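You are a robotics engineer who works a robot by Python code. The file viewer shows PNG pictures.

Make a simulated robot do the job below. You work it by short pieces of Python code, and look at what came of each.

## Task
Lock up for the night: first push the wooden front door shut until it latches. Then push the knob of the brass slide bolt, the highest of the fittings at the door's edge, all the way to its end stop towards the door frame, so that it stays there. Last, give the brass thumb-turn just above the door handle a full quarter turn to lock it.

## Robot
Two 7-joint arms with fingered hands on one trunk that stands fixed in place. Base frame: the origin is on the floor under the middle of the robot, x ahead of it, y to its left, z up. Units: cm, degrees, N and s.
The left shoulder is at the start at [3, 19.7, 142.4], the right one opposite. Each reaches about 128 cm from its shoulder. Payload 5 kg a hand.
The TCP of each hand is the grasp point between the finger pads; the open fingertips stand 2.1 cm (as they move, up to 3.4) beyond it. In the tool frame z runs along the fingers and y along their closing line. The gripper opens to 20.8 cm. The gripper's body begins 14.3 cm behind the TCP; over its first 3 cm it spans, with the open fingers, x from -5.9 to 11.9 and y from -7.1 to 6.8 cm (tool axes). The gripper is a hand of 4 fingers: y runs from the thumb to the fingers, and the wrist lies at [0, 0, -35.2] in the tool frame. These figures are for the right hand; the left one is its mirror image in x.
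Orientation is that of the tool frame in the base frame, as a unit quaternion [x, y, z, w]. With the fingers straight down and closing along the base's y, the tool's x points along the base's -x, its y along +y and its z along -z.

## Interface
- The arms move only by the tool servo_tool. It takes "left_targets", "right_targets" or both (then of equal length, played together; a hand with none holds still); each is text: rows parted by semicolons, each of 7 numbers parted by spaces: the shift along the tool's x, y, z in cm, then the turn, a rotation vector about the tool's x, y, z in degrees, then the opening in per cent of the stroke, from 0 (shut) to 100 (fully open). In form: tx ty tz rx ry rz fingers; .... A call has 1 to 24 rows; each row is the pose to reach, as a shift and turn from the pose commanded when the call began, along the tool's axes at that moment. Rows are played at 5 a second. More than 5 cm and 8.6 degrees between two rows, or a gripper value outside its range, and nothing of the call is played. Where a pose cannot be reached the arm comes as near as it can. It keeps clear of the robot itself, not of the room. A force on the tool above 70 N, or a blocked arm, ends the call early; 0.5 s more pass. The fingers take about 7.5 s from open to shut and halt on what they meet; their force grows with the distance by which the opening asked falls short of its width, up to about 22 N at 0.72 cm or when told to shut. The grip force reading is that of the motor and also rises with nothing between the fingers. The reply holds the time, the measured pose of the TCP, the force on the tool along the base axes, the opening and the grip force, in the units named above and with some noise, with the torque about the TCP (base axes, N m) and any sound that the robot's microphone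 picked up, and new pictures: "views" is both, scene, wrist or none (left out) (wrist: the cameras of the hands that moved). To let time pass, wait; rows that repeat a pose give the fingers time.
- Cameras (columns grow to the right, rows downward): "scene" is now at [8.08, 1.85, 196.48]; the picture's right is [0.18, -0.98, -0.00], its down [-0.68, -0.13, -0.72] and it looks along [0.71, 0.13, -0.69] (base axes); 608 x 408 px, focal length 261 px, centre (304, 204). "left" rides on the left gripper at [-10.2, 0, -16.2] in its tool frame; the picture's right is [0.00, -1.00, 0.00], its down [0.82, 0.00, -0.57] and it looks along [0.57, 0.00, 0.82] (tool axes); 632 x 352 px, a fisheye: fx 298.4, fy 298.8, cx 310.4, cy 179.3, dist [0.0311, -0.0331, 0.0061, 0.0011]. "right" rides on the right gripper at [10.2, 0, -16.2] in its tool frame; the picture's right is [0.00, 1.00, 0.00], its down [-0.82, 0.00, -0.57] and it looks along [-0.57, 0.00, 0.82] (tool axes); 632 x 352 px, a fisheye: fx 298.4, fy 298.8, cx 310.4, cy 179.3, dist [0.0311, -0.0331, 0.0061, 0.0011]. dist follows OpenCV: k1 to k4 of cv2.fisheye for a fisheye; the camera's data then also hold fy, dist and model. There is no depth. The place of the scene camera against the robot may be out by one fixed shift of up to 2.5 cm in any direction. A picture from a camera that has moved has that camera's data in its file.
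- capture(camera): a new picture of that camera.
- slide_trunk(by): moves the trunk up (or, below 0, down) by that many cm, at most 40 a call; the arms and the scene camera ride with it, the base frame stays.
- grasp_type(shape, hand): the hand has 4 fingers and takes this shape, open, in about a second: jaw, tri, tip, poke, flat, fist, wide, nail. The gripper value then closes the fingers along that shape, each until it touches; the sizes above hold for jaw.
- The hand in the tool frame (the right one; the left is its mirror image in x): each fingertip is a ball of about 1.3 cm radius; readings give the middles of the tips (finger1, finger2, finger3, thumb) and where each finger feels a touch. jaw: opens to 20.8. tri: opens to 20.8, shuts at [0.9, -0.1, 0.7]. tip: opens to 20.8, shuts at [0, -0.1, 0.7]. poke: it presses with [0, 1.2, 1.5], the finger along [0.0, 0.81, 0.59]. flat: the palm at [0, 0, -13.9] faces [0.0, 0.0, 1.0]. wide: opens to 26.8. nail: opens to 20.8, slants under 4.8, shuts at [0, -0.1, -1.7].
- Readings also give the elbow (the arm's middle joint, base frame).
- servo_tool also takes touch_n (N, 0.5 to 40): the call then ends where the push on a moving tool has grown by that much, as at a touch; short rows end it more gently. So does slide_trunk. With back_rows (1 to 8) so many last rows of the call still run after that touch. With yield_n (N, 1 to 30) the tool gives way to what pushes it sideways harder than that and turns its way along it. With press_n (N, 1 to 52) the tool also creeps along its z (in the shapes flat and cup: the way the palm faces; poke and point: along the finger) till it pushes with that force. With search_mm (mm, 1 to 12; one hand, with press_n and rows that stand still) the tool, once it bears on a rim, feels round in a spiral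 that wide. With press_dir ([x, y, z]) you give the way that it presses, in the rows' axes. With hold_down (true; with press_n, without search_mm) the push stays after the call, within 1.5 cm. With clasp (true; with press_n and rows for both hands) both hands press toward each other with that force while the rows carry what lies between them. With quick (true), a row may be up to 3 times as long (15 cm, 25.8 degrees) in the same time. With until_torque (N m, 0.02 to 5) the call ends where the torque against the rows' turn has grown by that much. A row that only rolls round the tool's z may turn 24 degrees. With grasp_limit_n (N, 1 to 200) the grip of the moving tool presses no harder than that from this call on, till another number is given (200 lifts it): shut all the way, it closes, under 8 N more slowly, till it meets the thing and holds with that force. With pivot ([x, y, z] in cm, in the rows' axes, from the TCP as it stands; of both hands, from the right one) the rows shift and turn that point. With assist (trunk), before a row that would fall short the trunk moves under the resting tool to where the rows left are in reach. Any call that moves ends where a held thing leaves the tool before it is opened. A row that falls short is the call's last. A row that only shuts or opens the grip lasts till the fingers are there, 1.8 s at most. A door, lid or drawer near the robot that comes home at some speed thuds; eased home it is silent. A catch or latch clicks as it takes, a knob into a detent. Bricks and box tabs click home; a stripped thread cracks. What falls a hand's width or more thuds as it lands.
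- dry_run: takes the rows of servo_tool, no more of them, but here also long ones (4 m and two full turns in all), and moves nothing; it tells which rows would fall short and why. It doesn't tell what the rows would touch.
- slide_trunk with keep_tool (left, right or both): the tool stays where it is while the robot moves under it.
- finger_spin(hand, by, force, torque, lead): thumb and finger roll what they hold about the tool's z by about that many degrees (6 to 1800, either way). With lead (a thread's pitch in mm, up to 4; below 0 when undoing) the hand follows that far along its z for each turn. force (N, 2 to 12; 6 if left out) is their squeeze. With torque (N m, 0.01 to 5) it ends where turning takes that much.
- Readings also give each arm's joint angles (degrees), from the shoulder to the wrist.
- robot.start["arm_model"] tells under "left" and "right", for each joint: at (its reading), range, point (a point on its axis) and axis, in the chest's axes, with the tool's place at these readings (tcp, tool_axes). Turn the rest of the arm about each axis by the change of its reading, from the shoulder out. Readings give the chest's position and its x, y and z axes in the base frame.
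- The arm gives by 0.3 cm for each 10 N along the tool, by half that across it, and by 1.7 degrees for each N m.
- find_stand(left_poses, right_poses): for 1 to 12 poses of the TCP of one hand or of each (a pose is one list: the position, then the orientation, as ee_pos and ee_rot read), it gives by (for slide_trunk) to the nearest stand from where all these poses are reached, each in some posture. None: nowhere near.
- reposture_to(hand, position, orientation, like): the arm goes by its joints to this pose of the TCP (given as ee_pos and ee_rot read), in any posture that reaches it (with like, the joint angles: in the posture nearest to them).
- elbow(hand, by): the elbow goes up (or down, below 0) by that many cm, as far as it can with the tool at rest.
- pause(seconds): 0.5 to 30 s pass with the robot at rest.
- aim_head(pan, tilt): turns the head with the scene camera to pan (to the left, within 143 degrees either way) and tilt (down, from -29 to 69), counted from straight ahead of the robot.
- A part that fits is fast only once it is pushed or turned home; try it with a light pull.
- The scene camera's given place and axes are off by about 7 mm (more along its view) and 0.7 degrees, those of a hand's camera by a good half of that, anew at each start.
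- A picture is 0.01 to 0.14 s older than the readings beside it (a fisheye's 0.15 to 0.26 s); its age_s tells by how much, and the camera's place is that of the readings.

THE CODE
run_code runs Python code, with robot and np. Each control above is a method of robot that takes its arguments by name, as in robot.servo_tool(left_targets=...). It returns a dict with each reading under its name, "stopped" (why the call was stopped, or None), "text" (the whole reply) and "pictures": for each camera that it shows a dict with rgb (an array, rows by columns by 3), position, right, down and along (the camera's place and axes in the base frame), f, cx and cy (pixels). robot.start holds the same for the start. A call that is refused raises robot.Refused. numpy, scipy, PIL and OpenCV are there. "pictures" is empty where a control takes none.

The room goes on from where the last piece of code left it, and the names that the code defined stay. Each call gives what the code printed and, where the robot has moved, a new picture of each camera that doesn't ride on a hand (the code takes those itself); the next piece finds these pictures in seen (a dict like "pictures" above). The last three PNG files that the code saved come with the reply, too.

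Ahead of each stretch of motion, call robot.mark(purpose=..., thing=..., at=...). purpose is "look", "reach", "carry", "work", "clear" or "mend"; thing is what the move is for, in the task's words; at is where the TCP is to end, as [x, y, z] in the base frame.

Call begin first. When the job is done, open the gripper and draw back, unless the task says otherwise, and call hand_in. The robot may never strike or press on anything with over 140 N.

Request:
begin()

```text
The code runs in /workdir/runs/start0.
t: 0.0
left_ee_pos: [62.71, 18.24, 151.36]
left_ee_rot: [0.001, 1.0, 0.0, -0.001]
left_ft_force: [0.4, -1.3, -0.3]
left_ft_torque: [0.0, 0.02, 0.01]
left_finger_gap: 20.79
left_finger_force: 0.1
left_shape: jaw
left_fingertips: [[-3.76, 11.68, 0.85], [0.0, 11.77, 0.86], [3.69, 11.65, 0.78], [-0.02, -12.04, 0.58]]
left_joint angles: [-18.1, 15.8, -3.1, 84.4, -18.6, 85.3, 107.4]
left_elbow: [19.5, 30.19, 186.4]
right_ee_pos: [55.62, -34.14, 149.16]
right_ee_rot: [0.0, 1.0, 0.0, 0.0]
right_ft_force: [-0.3, -0.9, 0.1]
right_ft_torque: [-0.03, 0.0, -0.01]
right_finger_gap: 20.79
right_finger_force: 0.0
right_shape: jaw
right_fingertips: [[3.7, 11.66, 0.97], [-0.08, 11.54, 0.87], [-3.66, 11.68, 0.89], [-0.04, -11.95, 0.54]]
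right_joint angles: [5.8, 4.2, 7.3, 94.8, -20.8, 82.0, -85.4]
right_elbow: [10.8, -36.05, 186.69]
trunk travel left (down, up): [-27.6, 21.4]
chest position: [0.56, 0.01, 142.25]
chest axes: [[1.0, -0.0002, -0.0031], [0.0002, 1.0, 0.0004], [0.0031, -0.0004, 1.0]]
head pan, tilt: [10.5, 43.8]
at 0 s; pictures: scene
```

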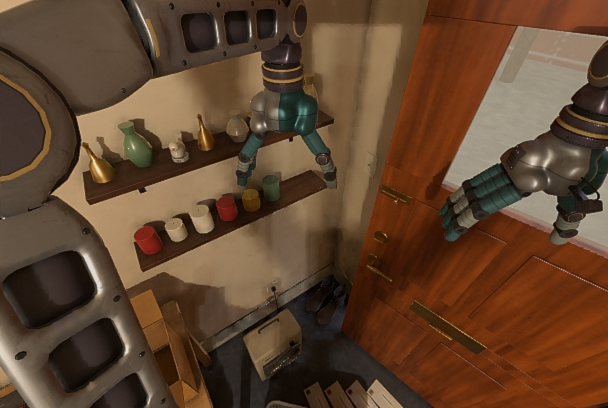

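```python
from PIL import Image
import json
s=robot.start
print(s.keys())
print(s['arm_model'])
for c in ['scene','left','right']:
    r=robot.capture(camera=c)
    p=r['pictures'][c]
    print({k:v for k,v in p.items() if k!='rgb'})
    im=Image.fromarray(p['rgb']); im=im.resize((im.width*2,im.height*2),Image.LANCZOS); im.save(f'{c}0.png')
    globals()[c+'0']=p
```

```text
dict_keys(['stopped', 'text', 't', 'left_ee_pos', 'left_ee_rot', 'left_ft_force', 'left_ft_torque', 'left_finger_gap', 'left_finger_force', 'left_shape', 'left_fingertips', 'left_joint angles', 'left_elbow', 'right_ee_pos', 'right_ee_rot', 'right_ft_force', 'right_ft_torque', 'right_finger_gap', 'right_finger_force', 'right_shape', 'right_fingertips', 'right_joint angles', 'right_elbow', 'trunk travel left (down, up)', 'chest position', 'chest axes', 'head pan, tilt', 'pictures', 'arm_model'])
{'left': {'at': [-18.05, 15.82, -3.14, 84.42, -18.58, 85.29, 107.4], 'range': [[-129.0, 129.0], [-84.0, 118.0], [-147.0, 147.0], [2.0, 147.0], [-164.0, 164.0], [-115.0, 115.0], [-172.0, 172.0]], 'point': [[2.61, 13.63, -16.55], [2.55, 19.74, 0.17], [6.23, 23.35, 13.57], [18.83, 30.35, 44.1], [32.98, 27.35, 47.09], [61.55, 18.39, 44.78], [61.59, 18.39, 37.78]], 'axis': [[-0.0029, 0.3433, 0.9392], [0.3109, 0.893, -0.3254], [-0.2563, -0.2509, -0.9335], [0.2603, 0.9121, -0.3167], [-0.9514, 0.2982, 0.0769], [0.2992, 0.9542, 0.0012], [-0.0053, 0.0004, 1.0]], 'slides': [False, False, False, False, False, False, False], 'tcp': [61.74, 18.38, 9.57], 'tool_axes': [[-1.0, 0.0002, -0.0053], [0.0002, 1.0, -0.0004], [0.0053, -0.0004, -1.0]]}, 'right': {'at': [5.77, 4.21, 7.27, 94.76, -20.79, 82.02, -85.44], 'range': [[-129.0, 129.0], [-84.0, 118.0], [-147.0, 147.0], [2.0, 147.0], [-164.0, 164.0], [-115.0, 115.0], [-172.0, 172.0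]], 'point': [[2.61, -13.53, -16.54], [2.55, -19.63, 0.19], [3.56, -24.63, 13.6], [10.21, -36.09, 44.66], [24.83, -36.46, 46.76], [54.49, -34.1, 42.75], [54.53, -34.11, 35.75]], 'axis': [[0.0029, 0.3425, -0.9395], [0.0995, 0.9347, 0.3411], [0.0701, -0.3485, 0.9347], [-0.0268, 0.936, 0.351], [0.9879, 0.0785, -0.1337], [-0.0793, 0.9969, -0.0007], [0.0052, -0.0003, -1.0]], 'slides': [False, False, False, False, False, False, False], 'tcp': [54.68, -34.12, 7.53], 'tool_axes': [[-1.0, 0.0001, -0.0052], [0.0002, 1.0, -0.0003], [0.0052, -0.0003, -1.0]]}}
{'position': array([  8.08,   1.85, 196.48]), 'right': array([ 0.1817, -0.9834, -0.001 ]), 'down': array([-0.6829, -0.1255, -0.7196]), 'along': array([ 0.7075,  0.1314, -0.6944]), 'f': 261.1, 'cx': 304.0, 'cy': 204.0, 'age_s': 0.045}
{'position': array([ 73.  ,  18.33, 167.48]), 'right': array([ 5.1e-03, -1.0e+00,  8.0e-04]), 'down': array([-0.8193, -0.0037,  0.5732]), 'along': array([-0.5732, -0.0035, -0.8194]), 'f': 298.4, 'cx': 310.4, 'cy': 179.3, 'fy': 298.8, 'dist': array([ 0.0311, -0.0331,  0.0061,  0.0011]), 'model': 'fisheye', 'age_s': 0.212}
{'position': array([ 45.39, -34.18, 165.32]), 'right': array([0.0056, 1.    , 0.001 ]), 'down': array([ 0.8212, -0.0052,  0.5707]), 'along': array([ 0.5707, -0.0024, -0.8212]), 'f': 298.4, 'cx': 310.4, 'cy': 179.3, 'fy': 298.8, 'dist': array([ 0.0311, -0.0331,  0.0061,  0.0011]), 'model': 'fisheye', 'age_s': 0.186}
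at 0 s; pictures: scene0.png, left0.png, right0.png
```

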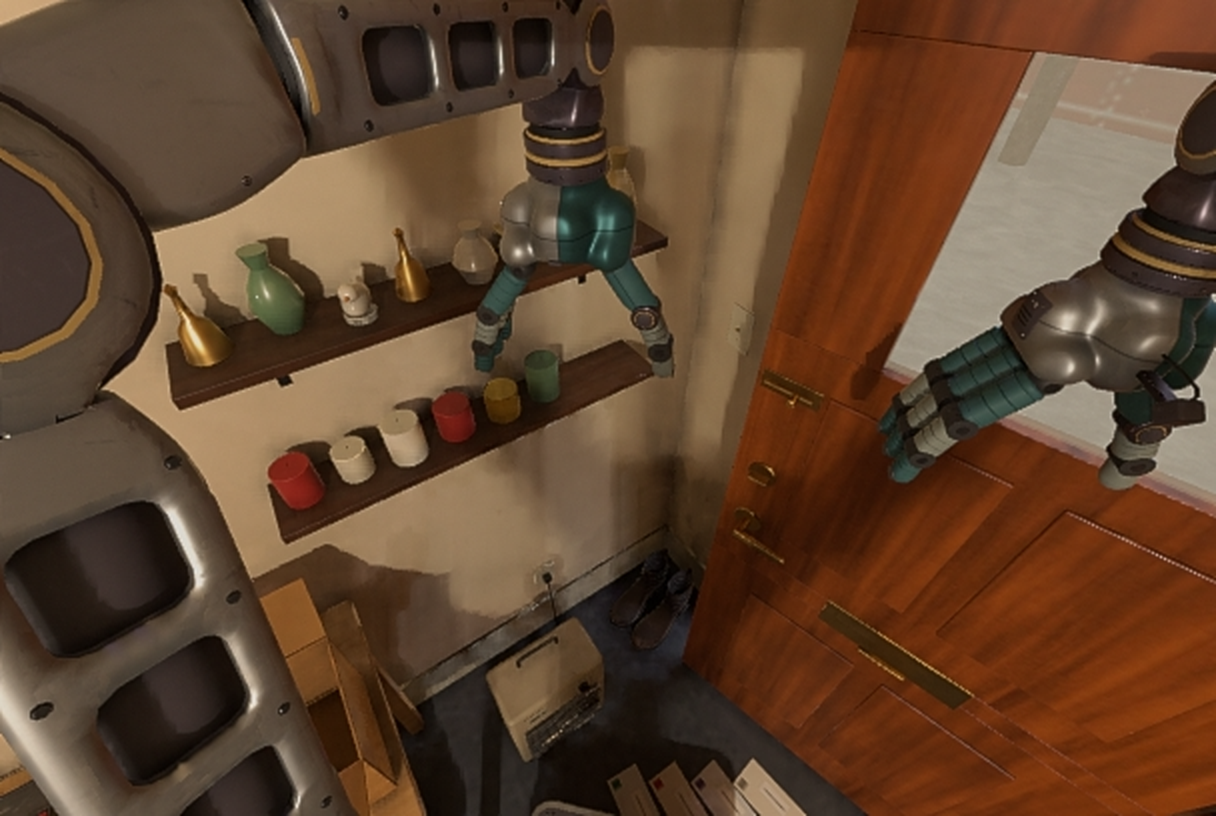

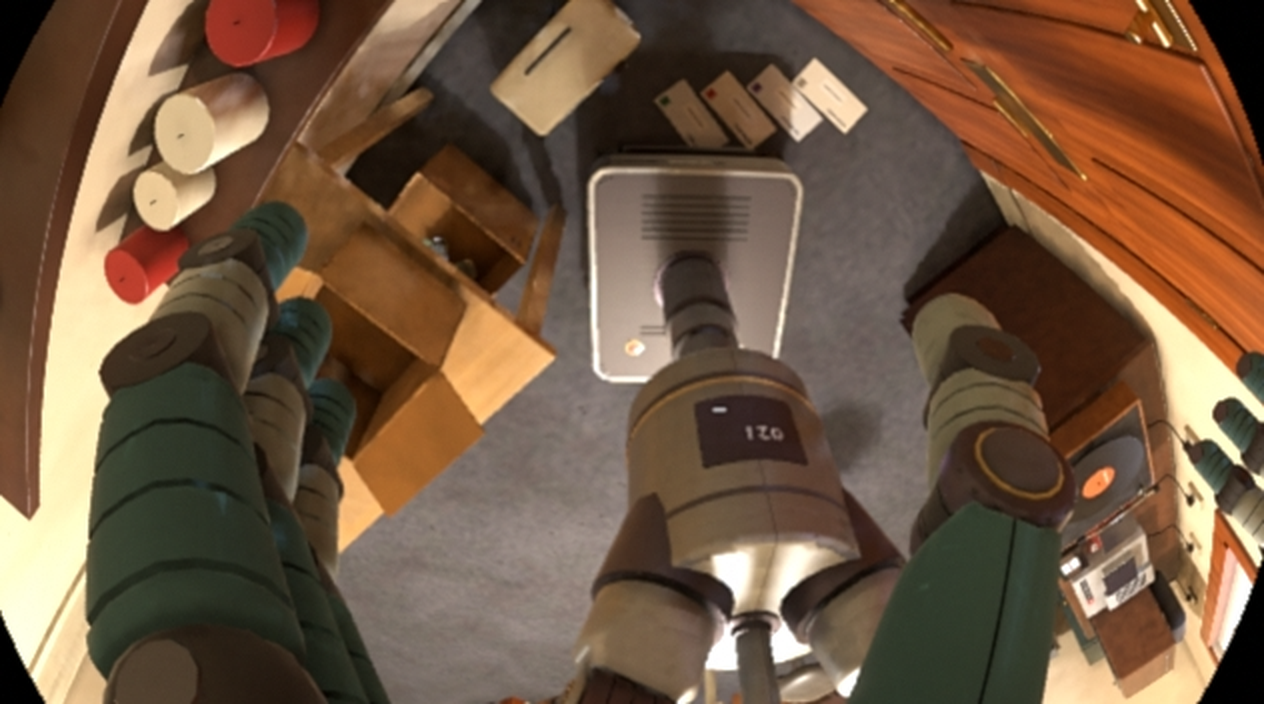

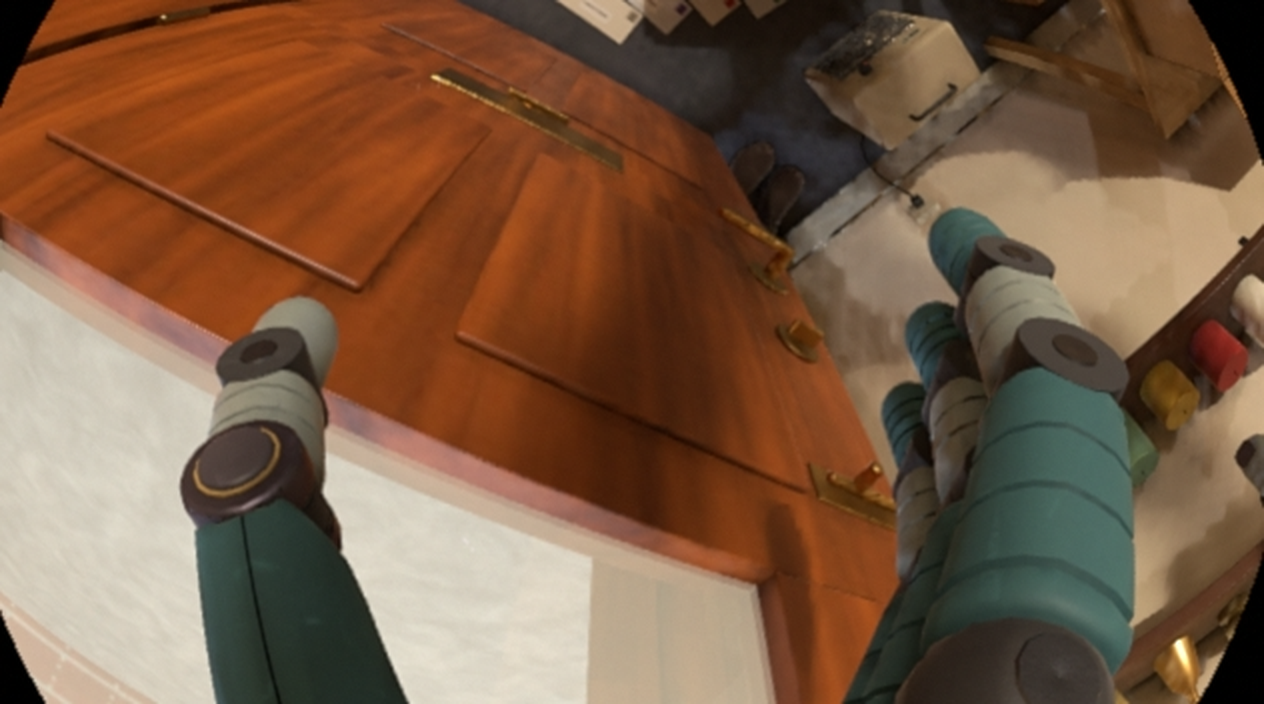

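```python
import cv2
from scipy.spatial.transform import Rotation as R
from PIL import ImageDraw
def ray(p,u,v):
    if p.get('model')=='fisheye':
        K=np.array([[p['f'],0,p['cx']],[0,p['fy'],p['cy']],[0,0,1.]])
        xd=(u-p['cx'])/p['f']; yd=(v-p['cy'])/p['fy']
        td=np.hypot(xd,yd); t=td; k=p['dist']
        for i in range(30):
            t=t-(t*(1+k[0]*t**2+k[1]*t**4+k[2]*t**6+k[3]*t**8)-td)/(1+3*k[0]*t**2+5*k[1]*t**4+7*k[2]*t**6+9*k[3]*t**8)
        d=np.array([np.sin(t)*xd/max(td,1e-9),np.sin(t)*yd/max(td,1e-9),np.cos(t)])
    else:
        d=np.array([(u-p['cx'])/p['f'],(v-p['cy'])/p['f'],1.])
    w=d[0]*p['right']+d[1]*p['down']+d[2]*p['along']
    return np.array(p['position'],float),w/np.linalg.norm(w)
def proj(p,X):
    d=np.array(X,float)-p['position']
    x,y,z=d@p['right'],d@p['down'],d@p['along']
    if p.get('model')=='fisheye':
        r=np.hypot(x,y); t=np.arctan2(r,z); k=p['dist']
        td=t*(1+k[0]*t**2+k[1]*t**4+k[2]*t**6+k[3]*t**8)
        return np.array([p['cx']+p['f']*td*x/max(r,1e-9),p['cy']+p['fy']*td*y/max(r,1e-9)])
    return np.array([p['cx']+p['f']*x/z,p['cy']+p['f']*y/z])
def tri(obs):
    A=np.zeros((3,3));b=np.zeros(3);rs=[]
    for p,u,v in obs:
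        o,d=ray(p,u,v);M=np.eye(3)-np.outer(d,d);A+=M;b+=M@o;rs.append((o,d))
    X=np.linalg.solve(A,b)
    return X,[round(float(np.linalg.norm(np.cross(X-o,d))),2) for o,d in rs]
def onplane(p,u,v,P,n):
    o,d=ray(p,u,v);return o+d*((np.array(P)-o)@n)/(d@n)
def crop(p,u0,v0,u1,v1,name,k=8,pts=(),gain=1.0,step=10):
    im=Image.fromarray(np.clip(p['rgb'][v0:v1,u0:u1].astype(float)*gain,0,255).astype(np.uint8)).resize(((u1-u0)*k,(v1-v0)*k),Image.BICUBIC)
    d=ImageDraw.Draw(im)
    for u in range((u0+step-1)//step*step,u1,step):
        x=(u-u0+.5)*k; d.line([x,0,x,8],fill='cyan'); d.text((x+2,8),str(u),fill='cyan')
        for v in range((v0+step-1)//step*step,v1,step):
            y=(v-v0+.5)*k; d.ellipse([x-.6,y-.6,x+.6,y+.6],fill='cyan')
    for v in range((v0+step-1)//step*step,v1,step):
        y=(v-v0+.5)*k; d.line([0,y,8,y],fill='cyan'); d.text((10,y-4),str(v),fill='cyan')
    for X in pts:
        u,v=proj(p,X);x=(u-u0+.5)*k;y=(v-v0+.5)*k; d.ellipse([x-3,y-3,x+3,y+3],outline='lime')
    im.save(name)
crop(scene0,350,170,460,295,'a.png',8,gain=1.5)
crop(right0,345,90,465,305,'b.png',6,gain=1.5)
crop(left0,430,0,632,110,'c.png',6)
```

```text
at 0 s; pictures: a.png, b.png, c.png
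```

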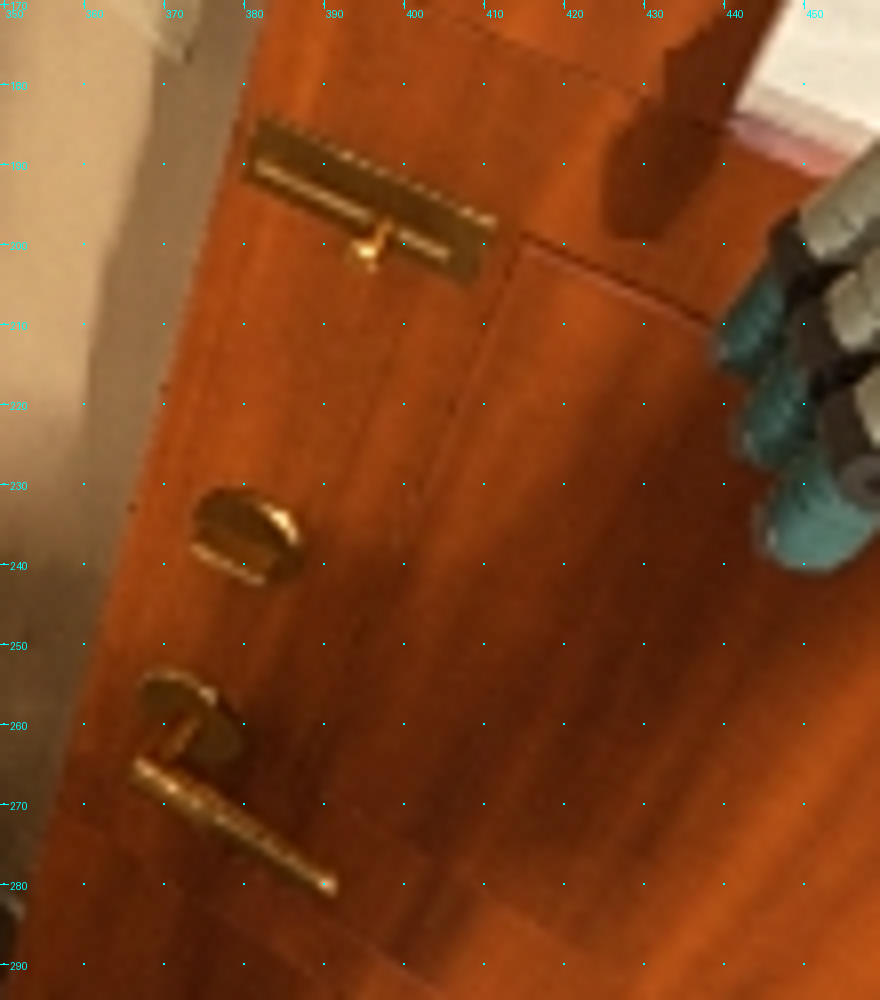

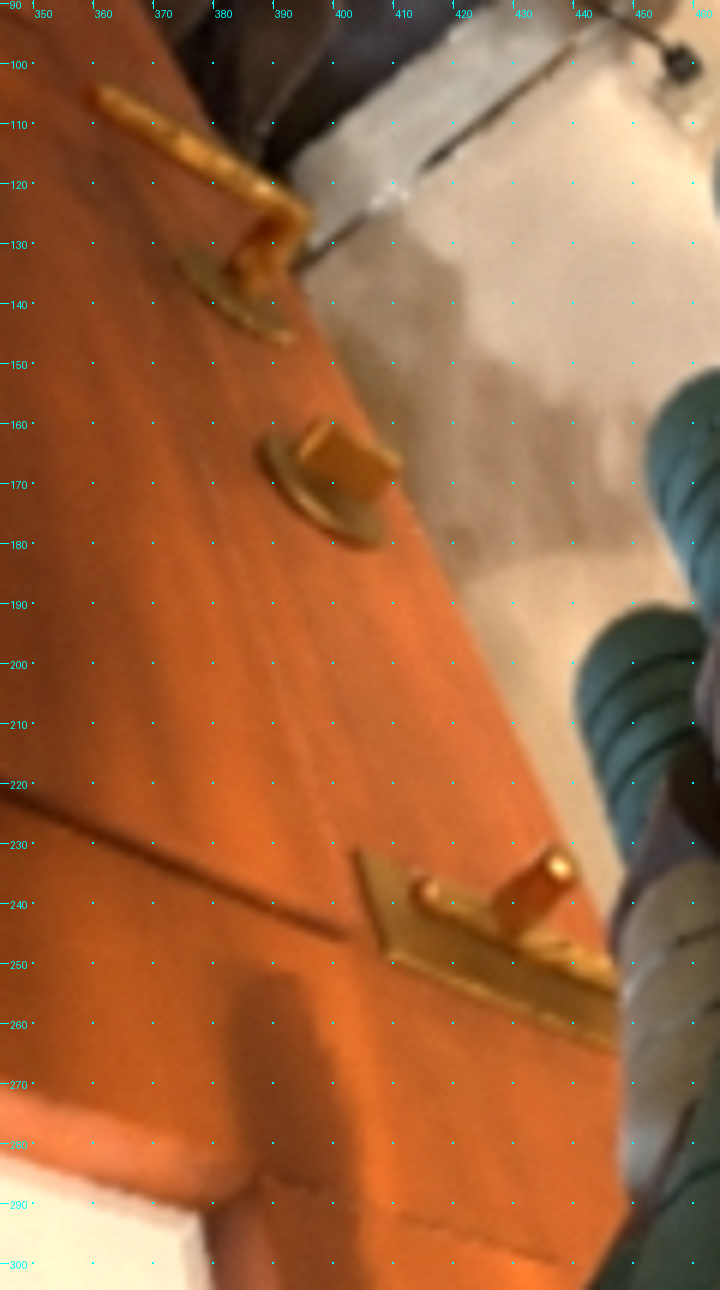

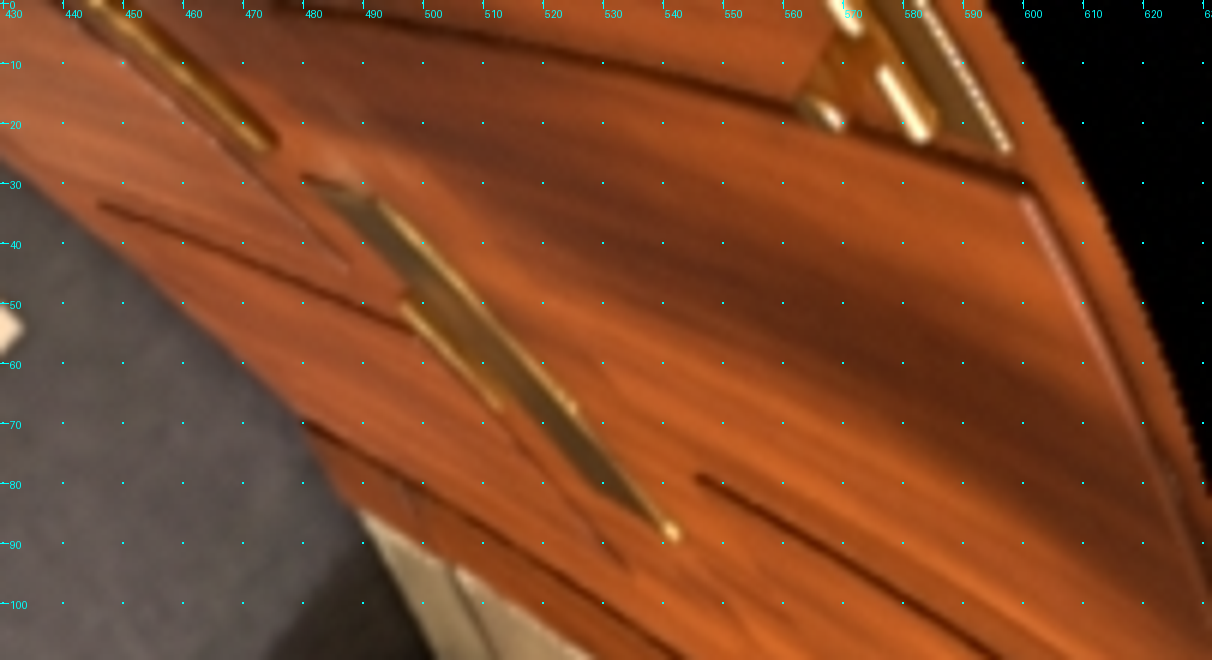

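```python
F={
'knobtip':[(scene0,395,201.3),(right0,437.8,233.3),(left0,565,19)],
'plate_tr':[(scene0,411.5,197),(right0,408.5,248.5),(left0,597.5,25)],
'handle_end':[(scene0,391,280.3),(right0,360,105),(left0,475,24.5)],
'handle_el':[(scene0,366.5,265),(right0,396.5,125)],
'turn_l':[(scene0,373.5,237.5),(right0,411,167)],
'turn_r':[(scene0,382.5,242),(right0,398.5,159.7)],
'panel_tl':[(scene0,414.5,198.5),(right0,403,246),(left0,600.5,31)],
'letter_tr':[(scene0,487,348),(right0,216,38.5),(left0,542,89)],
'letter_tl':[(scene0,414.5,300.5),(right0,311,85),(left0,491,32)],
'panel_tr':[(scene0,506.5,243),(right0,228.5,168)],
'panel2_tl':[(scene0,535,256),(right0,180,144.5)],
'door_bl':[(scene0,341,330),(right0,356,68)],
}
for k,o in F.items():
    X,e=tri(o);print(k,X.round(1),e)
    if len(o)==3: print('    ',tri(o[1:])[0].round(1),tri(o[:2])[0].round(1))
robot.mark(purpose='look',thing='front door',at=[55.6,-34.1,149.2])
r=robot.aim_head(pan=-35,tilt=42)
scene1=r['pictures']['scene']
print(r['text'])
Image.fromarray(scene1['rgb']).resize((1216,816),Image.LANCZOS).save('a.png')
```

```text
knobtip [ 76.  -15.6 135.6] [1.17, 0.38, 0.93]
     [ 76.1 -14.9 135.2] [ 74.6 -16.2 137.4]
plate_tr [ 77.1 -20.6 137.5] [1.06, 0.44, 0.74]
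     [ 77.1 -20.  137.2] [ 75.4 -21.  139.2]
handle_end [ 70.4 -22.7  97.4] [0.96, 0.53, 0.66]
     [ 70.5 -22.1  97.4] [ 69.5 -22.9  99.6]
handle_el [ 74.9 -13.1  99.3] [0.18, 0.18]
turn_l [ 77.6 -13.4 114.7] [0.02, 0.02]
turn_r [ 75.4 -16.7 115.4] [0.05, 0.05]
panel_tl [ 76.5 -21.6 137.5] [1.02, 0.41, 0.72]
     [ 76.5 -21.  137.2] [ 74.9 -21.8 139.2]
letter_tr [ 54.3 -59.5  87.6] [1.22, 1.11, 0.22]
     [ 54.6 -58.1  88.8] [ 54.1 -59.2  88.4]
letter_tl [ 68.7 -34.6  87. ] [1.2, 0.62, 0.71]
     [ 68.8 -34.   86.9] [ 67.5 -34.4  90.3]
panel_tr [ 59.7 -42.4 141.7] [0.66, 0.66]
panel2_tl [ 56.9 -47.4 141.6] [1.16, 1.16]
door_bl [ 82.7 -10.2   6. ] [0.88, 0.88]
t: 1.5
left_ee_pos: [62.69, 18.23, 151.37]
left_ee_rot: [0.001, 1.0, 0.0, -0.001]
left_ft_force: [0.2, 0.7, 0.2]
left_ft_torque: [-0.01, 0.0, 0.0]
left_finger_gap: 20.79
left_finger_force: 0.1
left_shape: jaw
left_fingertips: [[-3.76, 11.68, 0.85], [0.0, 11.77, 0.86], [3.69, 11.65, 0.78], [-0.02, -12.04, 0.58]]
left_joint angles: [-18.1, 15.9, -3.1, 84.3, -18.6, 85.4, 107.4]
left_elbow: [19.38, 30.44, 186.34]
right_ee_pos: [55.58, -34.13, 149.13]
right_ee_rot: [0.0, 1.0, 0.001, 0.0]
right_ft_force: [-0.3, 0.1, 0.3]
right_ft_torque: [-0.01, 0.02, 0.01]
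right_finger_gap: 20.79
right_finger_force: 0.1
right_shape: jaw
right_fingertips: [[3.7, 11.66, 0.97], [-0.08, 11.54, 0.87], [-3.66, 11.68, 0.89], [-0.04, -11.95, 0.54]]
right_joint angles: [5.8, 4.2, 7.3, 94.8, -20.8, 82.0, -85.4]
right_elbow: [10.8, -36.05, 186.69]
trunk travel left (down, up): [-27.6, 21.4]
chest position: [0.54, -0.0, 142.25]
chest axes: [[1.0, 0.0, -0.0032], [0.0, 1.0, 0.0005], [0.0032, -0.0005, 1.0]]
head pan, tilt: [-34.9, 42.1]
at 2 s; pictures: scene, a.png
```

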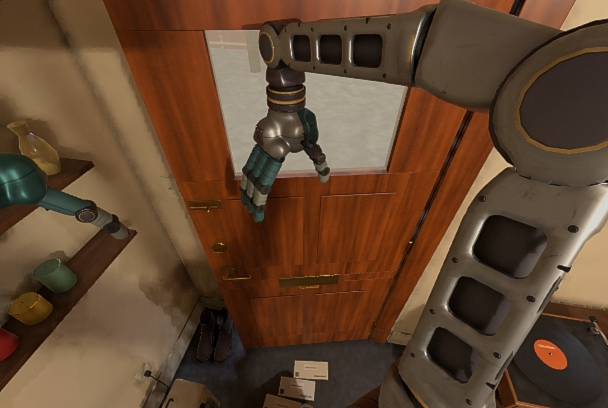

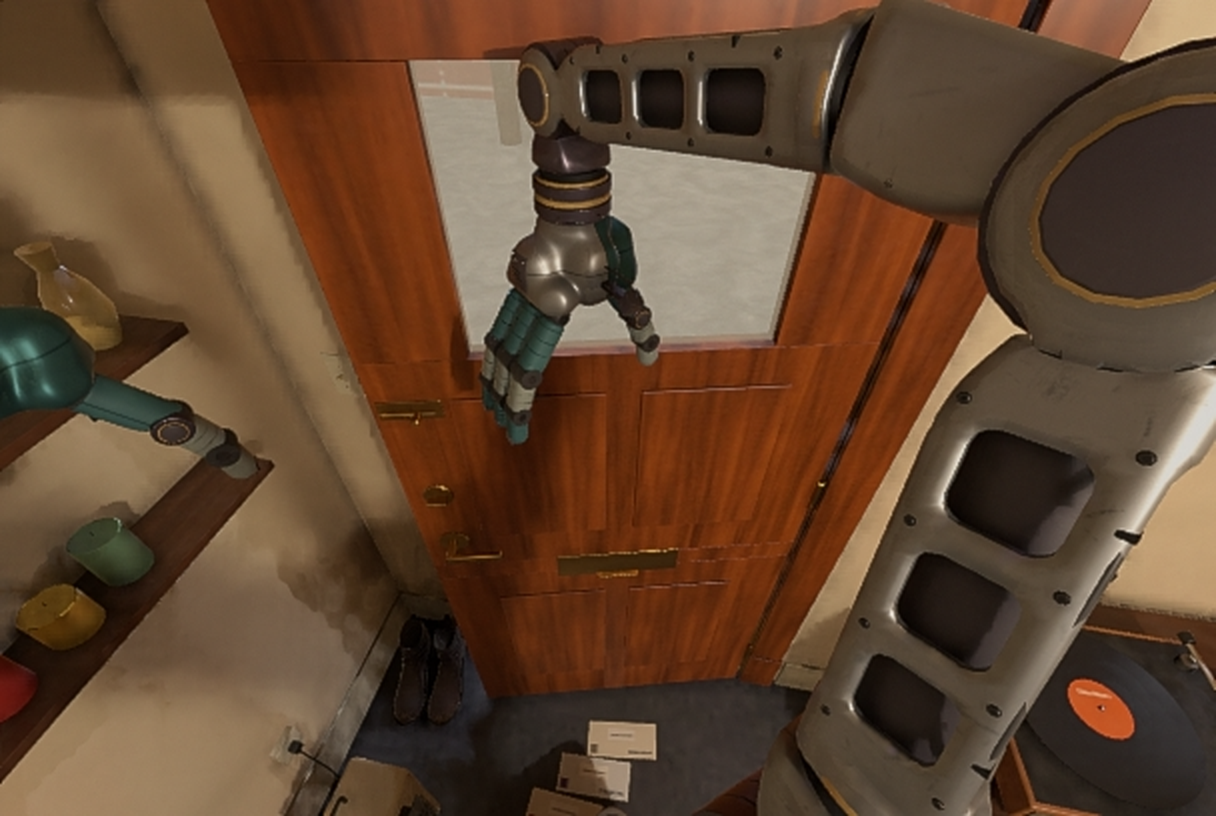

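```python
Z=np.array([0,0,1.])
for n,p,u,v in [('door_bl',scene1,245,349),('door_br',scene1,369,339),('frame_b',scene1,386,343),('skirt',scene1,405,346),('corner',scene1,203,307),
 ('door_bl',scene0,341,330),('door_b',scene0,431,407),('lwall',scene0,210,351),('lwall',scene0,330,275),('lwall',scene0,300,291)]:
    print(n,onplane(p,u,v,[0,0,0],Z).round(1))
print(tri([(scene1,410.5,242.3),(right0,82,9.5)]))
crop(scene1,340,200,450,360,'a.png',7,gain=1.8)
crop(scene1,150,160,270,360,'b.png',6,gain=1.8)
crop(right0,0,0,160,80,'c.png',7,gain=1.5)
print({k:v for k,v in scene1.items() if k!='rgb'})
```

```text
door_bl [ 84.5 -11.1   0. ]
door_br [ 39.8 -86.6   0. ]
frame_b [ 31.  -94.5   0. ]
skirt [  22.  -103.9    0. ]
corner [131.    2.7   0. ]
door_bl [ 84.2 -11.1   0. ]
door_b [ 49.6 -67.8   0. ]
lwall [54.1 76.   0. ]
lwall [127.2   1.7   0. ]
lwall [108.4  23.9   0. ]
(array([ 39.99936726, -86.03174262, 106.68194224]), [1.07, 1.07])
{'position': array([  6.49,  -6.29, 196.81]), 'right': array([-0.5727, -0.8197,  0.0014]), 'down': array([-0.5517,  0.3842, -0.7403]), 'along': array([ 0.6063, -0.4248, -0.6723]), 'f': 261.1, 'cx': 304.0, 'cy': 204.0, 'age_s': 0.038}
at 2 s; pictures: a.png, b.png, c.png
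```

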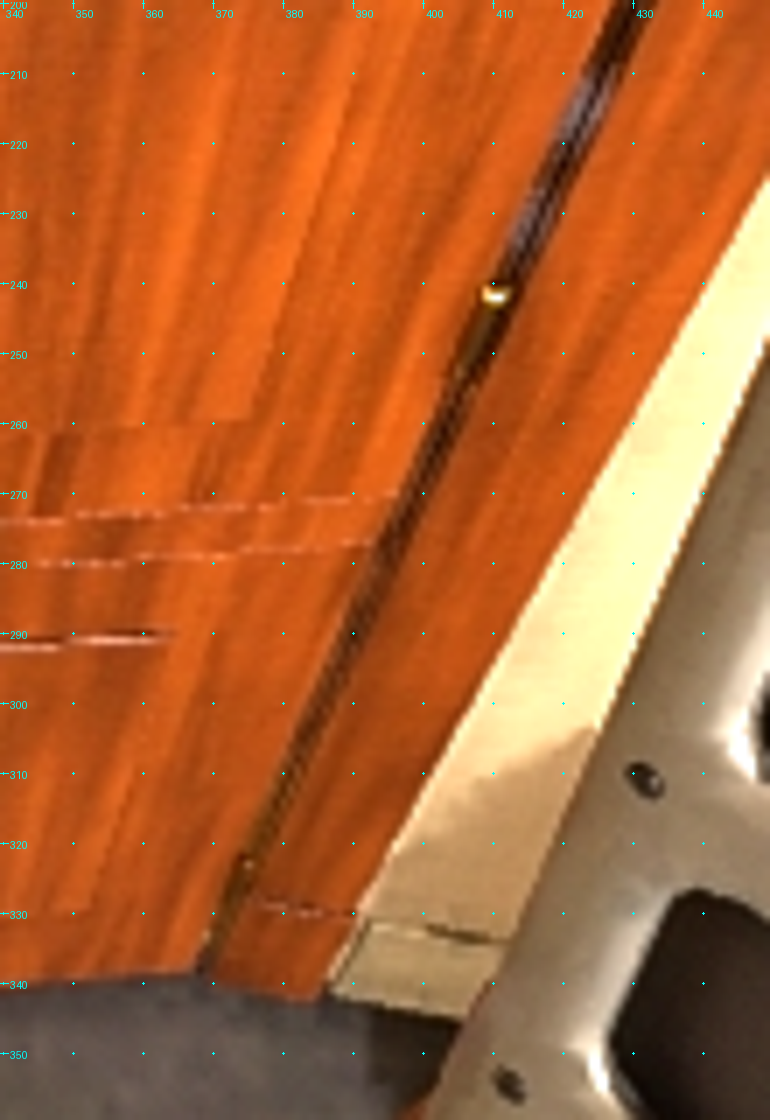

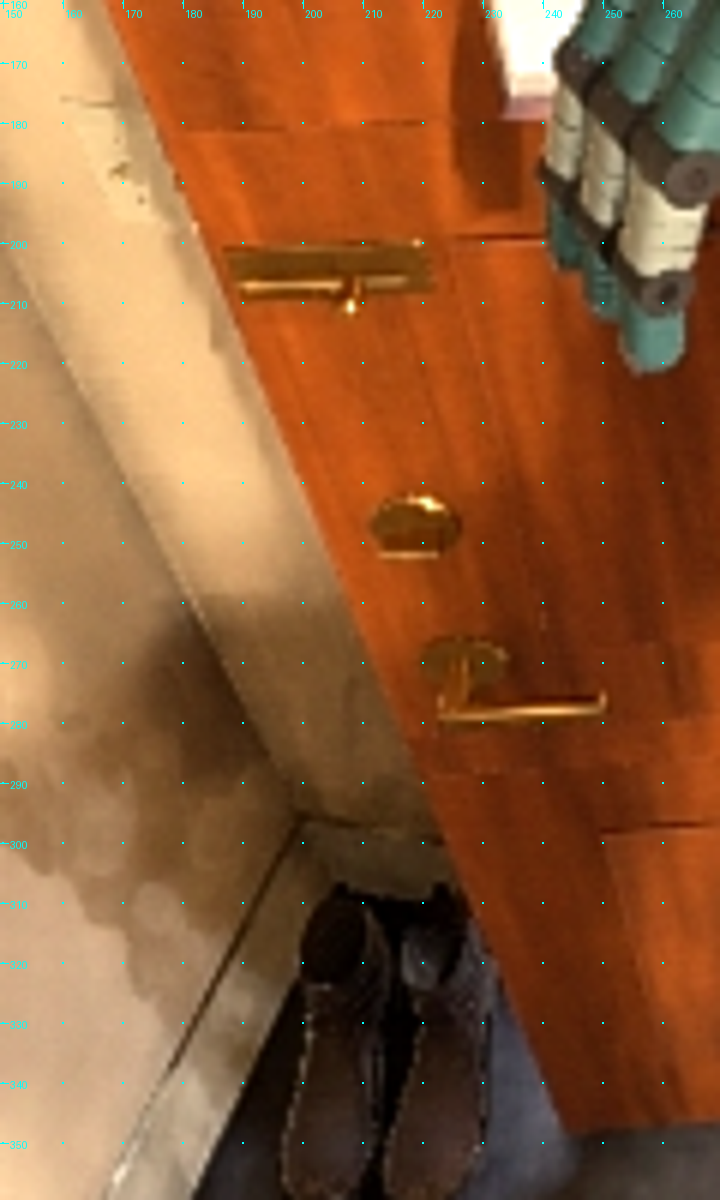

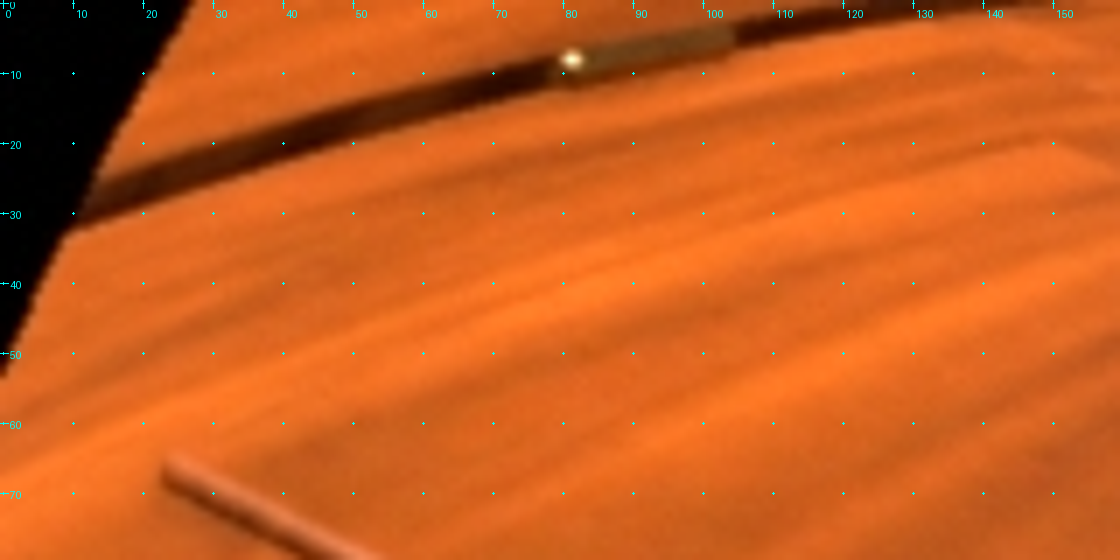

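```python
H=np.array([38.5,-85.5,0.])
def U(a): a=np.radians(a); return np.array([np.cos(a),np.sin(a),0])   # along the door, hinge -> edge
def N(a): a=np.radians(a); return np.array([np.sin(a),-np.cos(a),0])  # into the door
def D(a,r,out,z): return H+U(a)*r-N(a)*out+Z*z
def toD(a,X): d=np.array(X)-H; return np.array([d@U(a),-d@N(a),d[2]])
def Rdoor(a,roll=0,yaw=0,pitch=0):
    M=R.from_matrix(np.c_[-Z,U(a),N(a)])
    return R.from_rotvec(Z*np.radians(yaw))*M*R.from_rotvec([0,np.radians(pitch),0])*R.from_rotvec([0,0,np.radians(roll)])
for k,o in F.items():
    print(k,toD(59.4,tri(o[1:] if len(o)==3 else o)[0]).round(1))
last=r
def cur(rr=None,h='left'):
    rr=rr or last
    return np.array(rr[h+'_ee_pos'],float),R.from_quat(rr[h+'_ee_rot'])
def rows(poses,base):
    P0,R0=base;out=[]
    for P,Q,g in poses:
        t=R0.inv().apply(P-P0);w=(R0.inv()*Q).as_rotvec(degrees=True)
        out.append(' '.join(f'{x:.3f}' for x in [*t,*w,g]))
    return '; '.join(out)
def ease(n,a=0.25):
    t=(np.arange(n)+.5)/n; v=np.minimum(1,np.minimum(t,1-t)/a); return np.cumsum(v)/v.sum()
def slerp(Q0,Q1,s): return Q0*R.from_rotvec((Q0.inv()*Q1).as_rotvec()*s)
def bez(Ps,s):
    Ps=[np.array(p,float) for p in Ps]
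    while len(Ps)>1: Ps=[a*(1-s)+b*s for a,b in zip(Ps,Ps[1:])]
    return Ps[0]
def steps(poses,base):
    L=[base]+[(p,q) for p,q,g in poses]
    return round(max(np.linalg.norm(a[0]-b[0]) for a,b in zip(L,L[1:])),2),round(max(np.degrees((a[1].inv()*b[1]).magnitude()) for a,b in zip(L,L[1:])),2)
def show(rr):
    print('\n'.join(l for l in rr['text'].split('\n') if not l.startswith(('right_','chest axes','head'))));print('stopped:',rr['stopped'])
def big(p,name,k=2): Image.fromarray(p['rgb']).resize((p['rgb'].shape[1]*k,p['rgb'].shape[0]*k),Image.LANCZOS).save(name)
base=cur()
P1=D(59.4,77,8,124);Q1=Rdoor(57)
path=[(bez([base[0],D(59.4,84,19,127),P1],s),slerp(base[1],Q1,s),0) for s in ease(17)]
print(P1,steps(path,base))
print(robot.dry_run(left_targets=rows(path,base))['text'])
more=[(P1,Q1,0),(D(44.5,77,0,124),Rdoor(44.5),0),(D(44.5,77,3,135),Rdoor(44.5),0),(D(44.5,84,3,135),Rdoor(44.5),0),(D(44.5,82,8,113),Rdoor(44.5,90),0),(D(44.5,82,2,113),Rdoor(44.5,90),0),(D(44.5,82,2,113),Rdoor(44.5,-10),0)]
print(robot.dry_run(left_targets=rows(more,base))['text'])
# shelves
print('red candle',tri([(scene0,146,233),(left0,64,138)]),toD(44.5,tri([(scene0,146,233),(left0,64,138)])[0]))
```

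```text
knobtip [ 79.9   3.6 135.2]
plate_tr [7.600e+01 1.000e-01 1.372e+02]
handle_end [70.8  4.7 97.4]
handle_el [80.8  5.5 99.3]
turn_l [ 82.    3.1 114.7]
turn_r [ 78.    3.3 115.4]
panel_tl [7.480e+01 1.000e-01 1.372e+02]
letter_tr [31.8  0.  88.8]
letter_tl [59.8  0.1 86.9]
panel_tr [ 48.    3.7 141.7]
panel2_tl [ 42.2   3.5 141.6]
door_bl [87.3  0.3  6. ]
[ 70.8102528  -15.15053259 124.        ] (np.float64(4.48), np.float64(7.42))
every row is in reach
left fingertips at the last pose, as now bent (base frame): [[77.8, -5.7, 127.8], [77.8, -5.7, 124.1], [77.8, -5.7, 120.4], [64.7, -25.4, 124.0]]
every row is in reach
left fingertips at the last pose, as now bent (base frame): [[104.8, -18.5, 114.7], [104.3, -18.9, 111.1], [103.9, -19.4, 107.4], [87.6, -35.2, 115.2]]
red candle (array([ 54.39578332,  65.02964159, 127.6344659 ]), [0.17, 0.17]) [116.84529494  96.22383268 127.6344659 ]
at 2 s; pictures: scene
```

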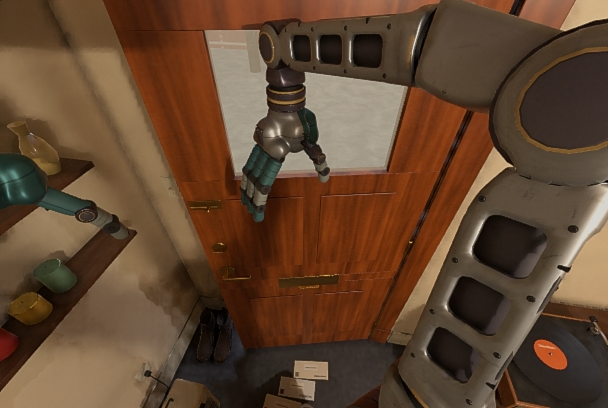

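```python
robot.mark(purpose='reach',thing='wooden front door',at=P1.round(1).tolist())
last=robot.grasp_type(shape='fist',hand='left');show(last)
```

```text
t: 3.1
left_ee_pos: [62.68, 18.23, 151.38]
left_ee_rot: [0.001, 1.0, -0.001, -0.001]
left_ft_force: [0.4, -0.6, 0.3]
left_ft_torque: [-0.01, -0.03, 0.0]
left_finger_gap: 0.01
left_finger_force: 0.0
left_shape: fist
left_fingertips: [[-3.7, -6.57, -15.13], [-0.02, 0.11, 1.33], [3.66, -6.71, -15.54], [0.01, -1.49, -0.08]]
left_joint angles: [-18.0, 15.8, -3.1, 84.3, -18.4, 85.3, 107.3]
left_elbow: [19.28, 30.37, 186.39]
trunk travel left (down, up): [-27.6, 21.4]
chest position: [0.52, -0.0, 142.25]
stopped: None
at 3 s; pictures: scene
```

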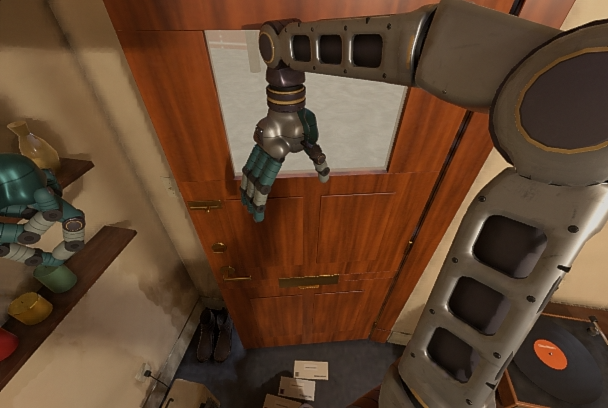

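```python
rr=robot.capture(camera='left');print(rr['text']);p=rr['pictures']['left'];big(p,'a.png')
crop(seen['scene'],0,130,150,290,'b.png',6,gain=1.5)
```

```text
taken
at 3 s; pictures: a.png, b.png
```

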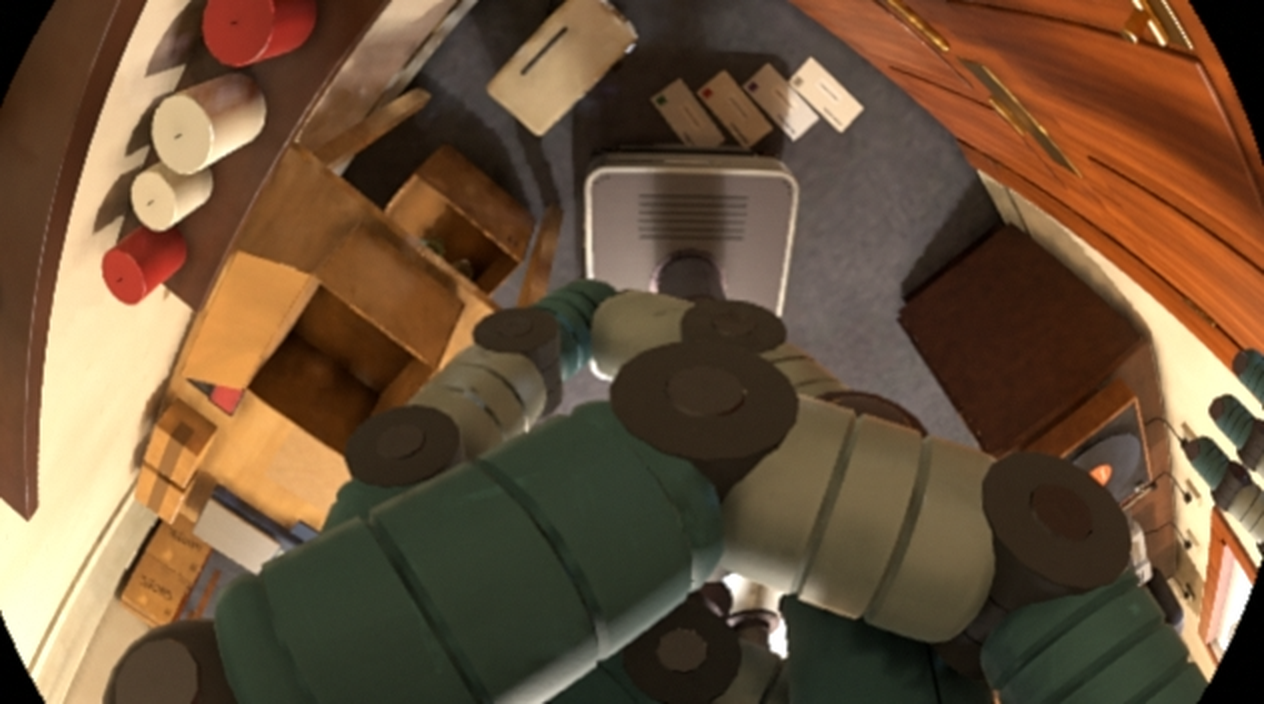

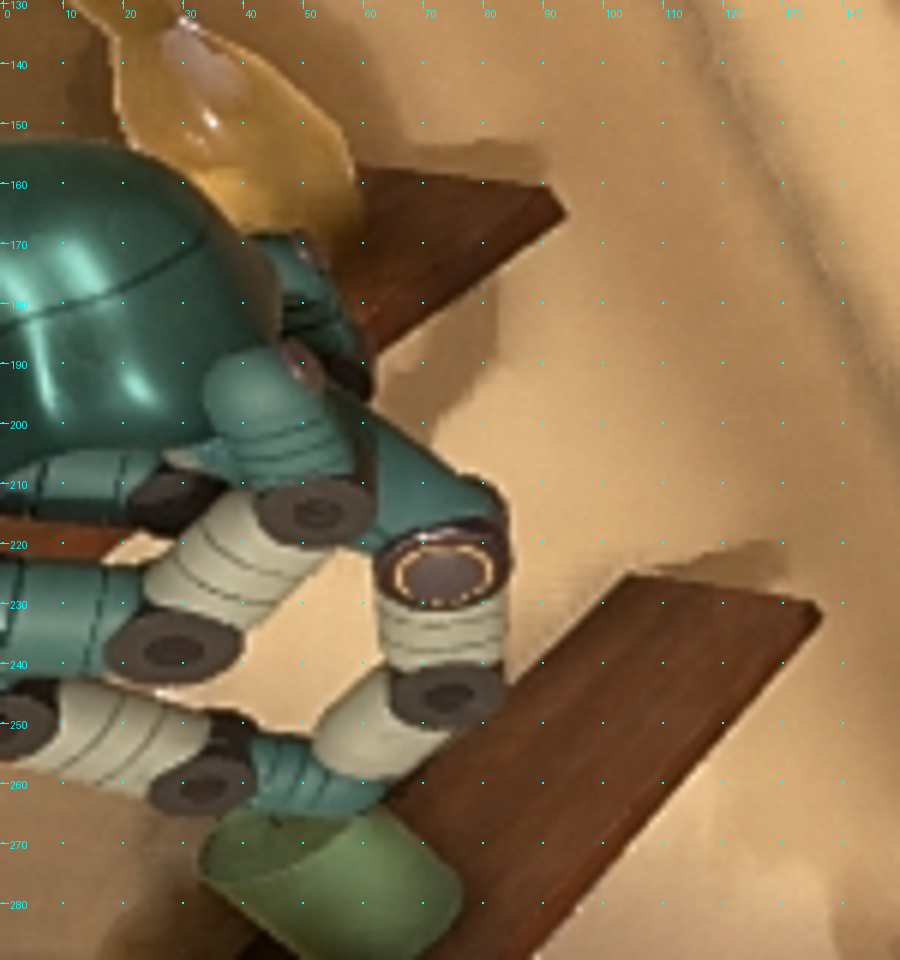

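```python
base=cur()
P1=D(59.4,78,8,124);Q1=Rdoor(57)
path=[(bez([base[0],D(59.4,84,19,127),P1],s),slerp(base[1],Q1,s),0) for s in ease(17)]
robot.mark(purpose='reach',thing='wooden front door',at=P1.round(1).tolist())
last=robot.servo_tool(left_targets=rows(path,base));show(last)
cmd=(P1,Q1)
left1=robot.capture(camera='left')['pictures']['left'];big(left1,'a.png')
right1=robot.capture(camera='right')['pictures']['right'];big(right1,'b.png')
```

```text
t: 9.4
left_ee_pos: [71.23, -14.27, 123.99]
left_ee_rot: [0.201, 0.679, -0.2, 0.677]
left_ft_force: [0.1, -0.2, -0.7]
left_ft_torque: [-0.03, 0.01, 0.01]
left_finger_gap: 0.01
left_finger_force: 0.0
left_shape: fist
left_fingertips: [[-3.7, -6.57, -15.13], [-0.07, -0.59, 0.93], [3.66, -6.71, -15.54], [0.03, -2.15, -0.26]]
left_joint angles: [-42.2, 65.1, -30.8, 132.8, -7.8, -96.2, 98.9]
left_elbow: [37.74, -1.52, 168.07]
left joints allow a turn about the tool's z of: [120.0, -200.0]
trunk travel left (down, up): [-27.6, 21.4]
chest position: [0.48, -0.26, 142.33]
stopped: None
at 9 s; pictures: scene, a.png, b.png
```

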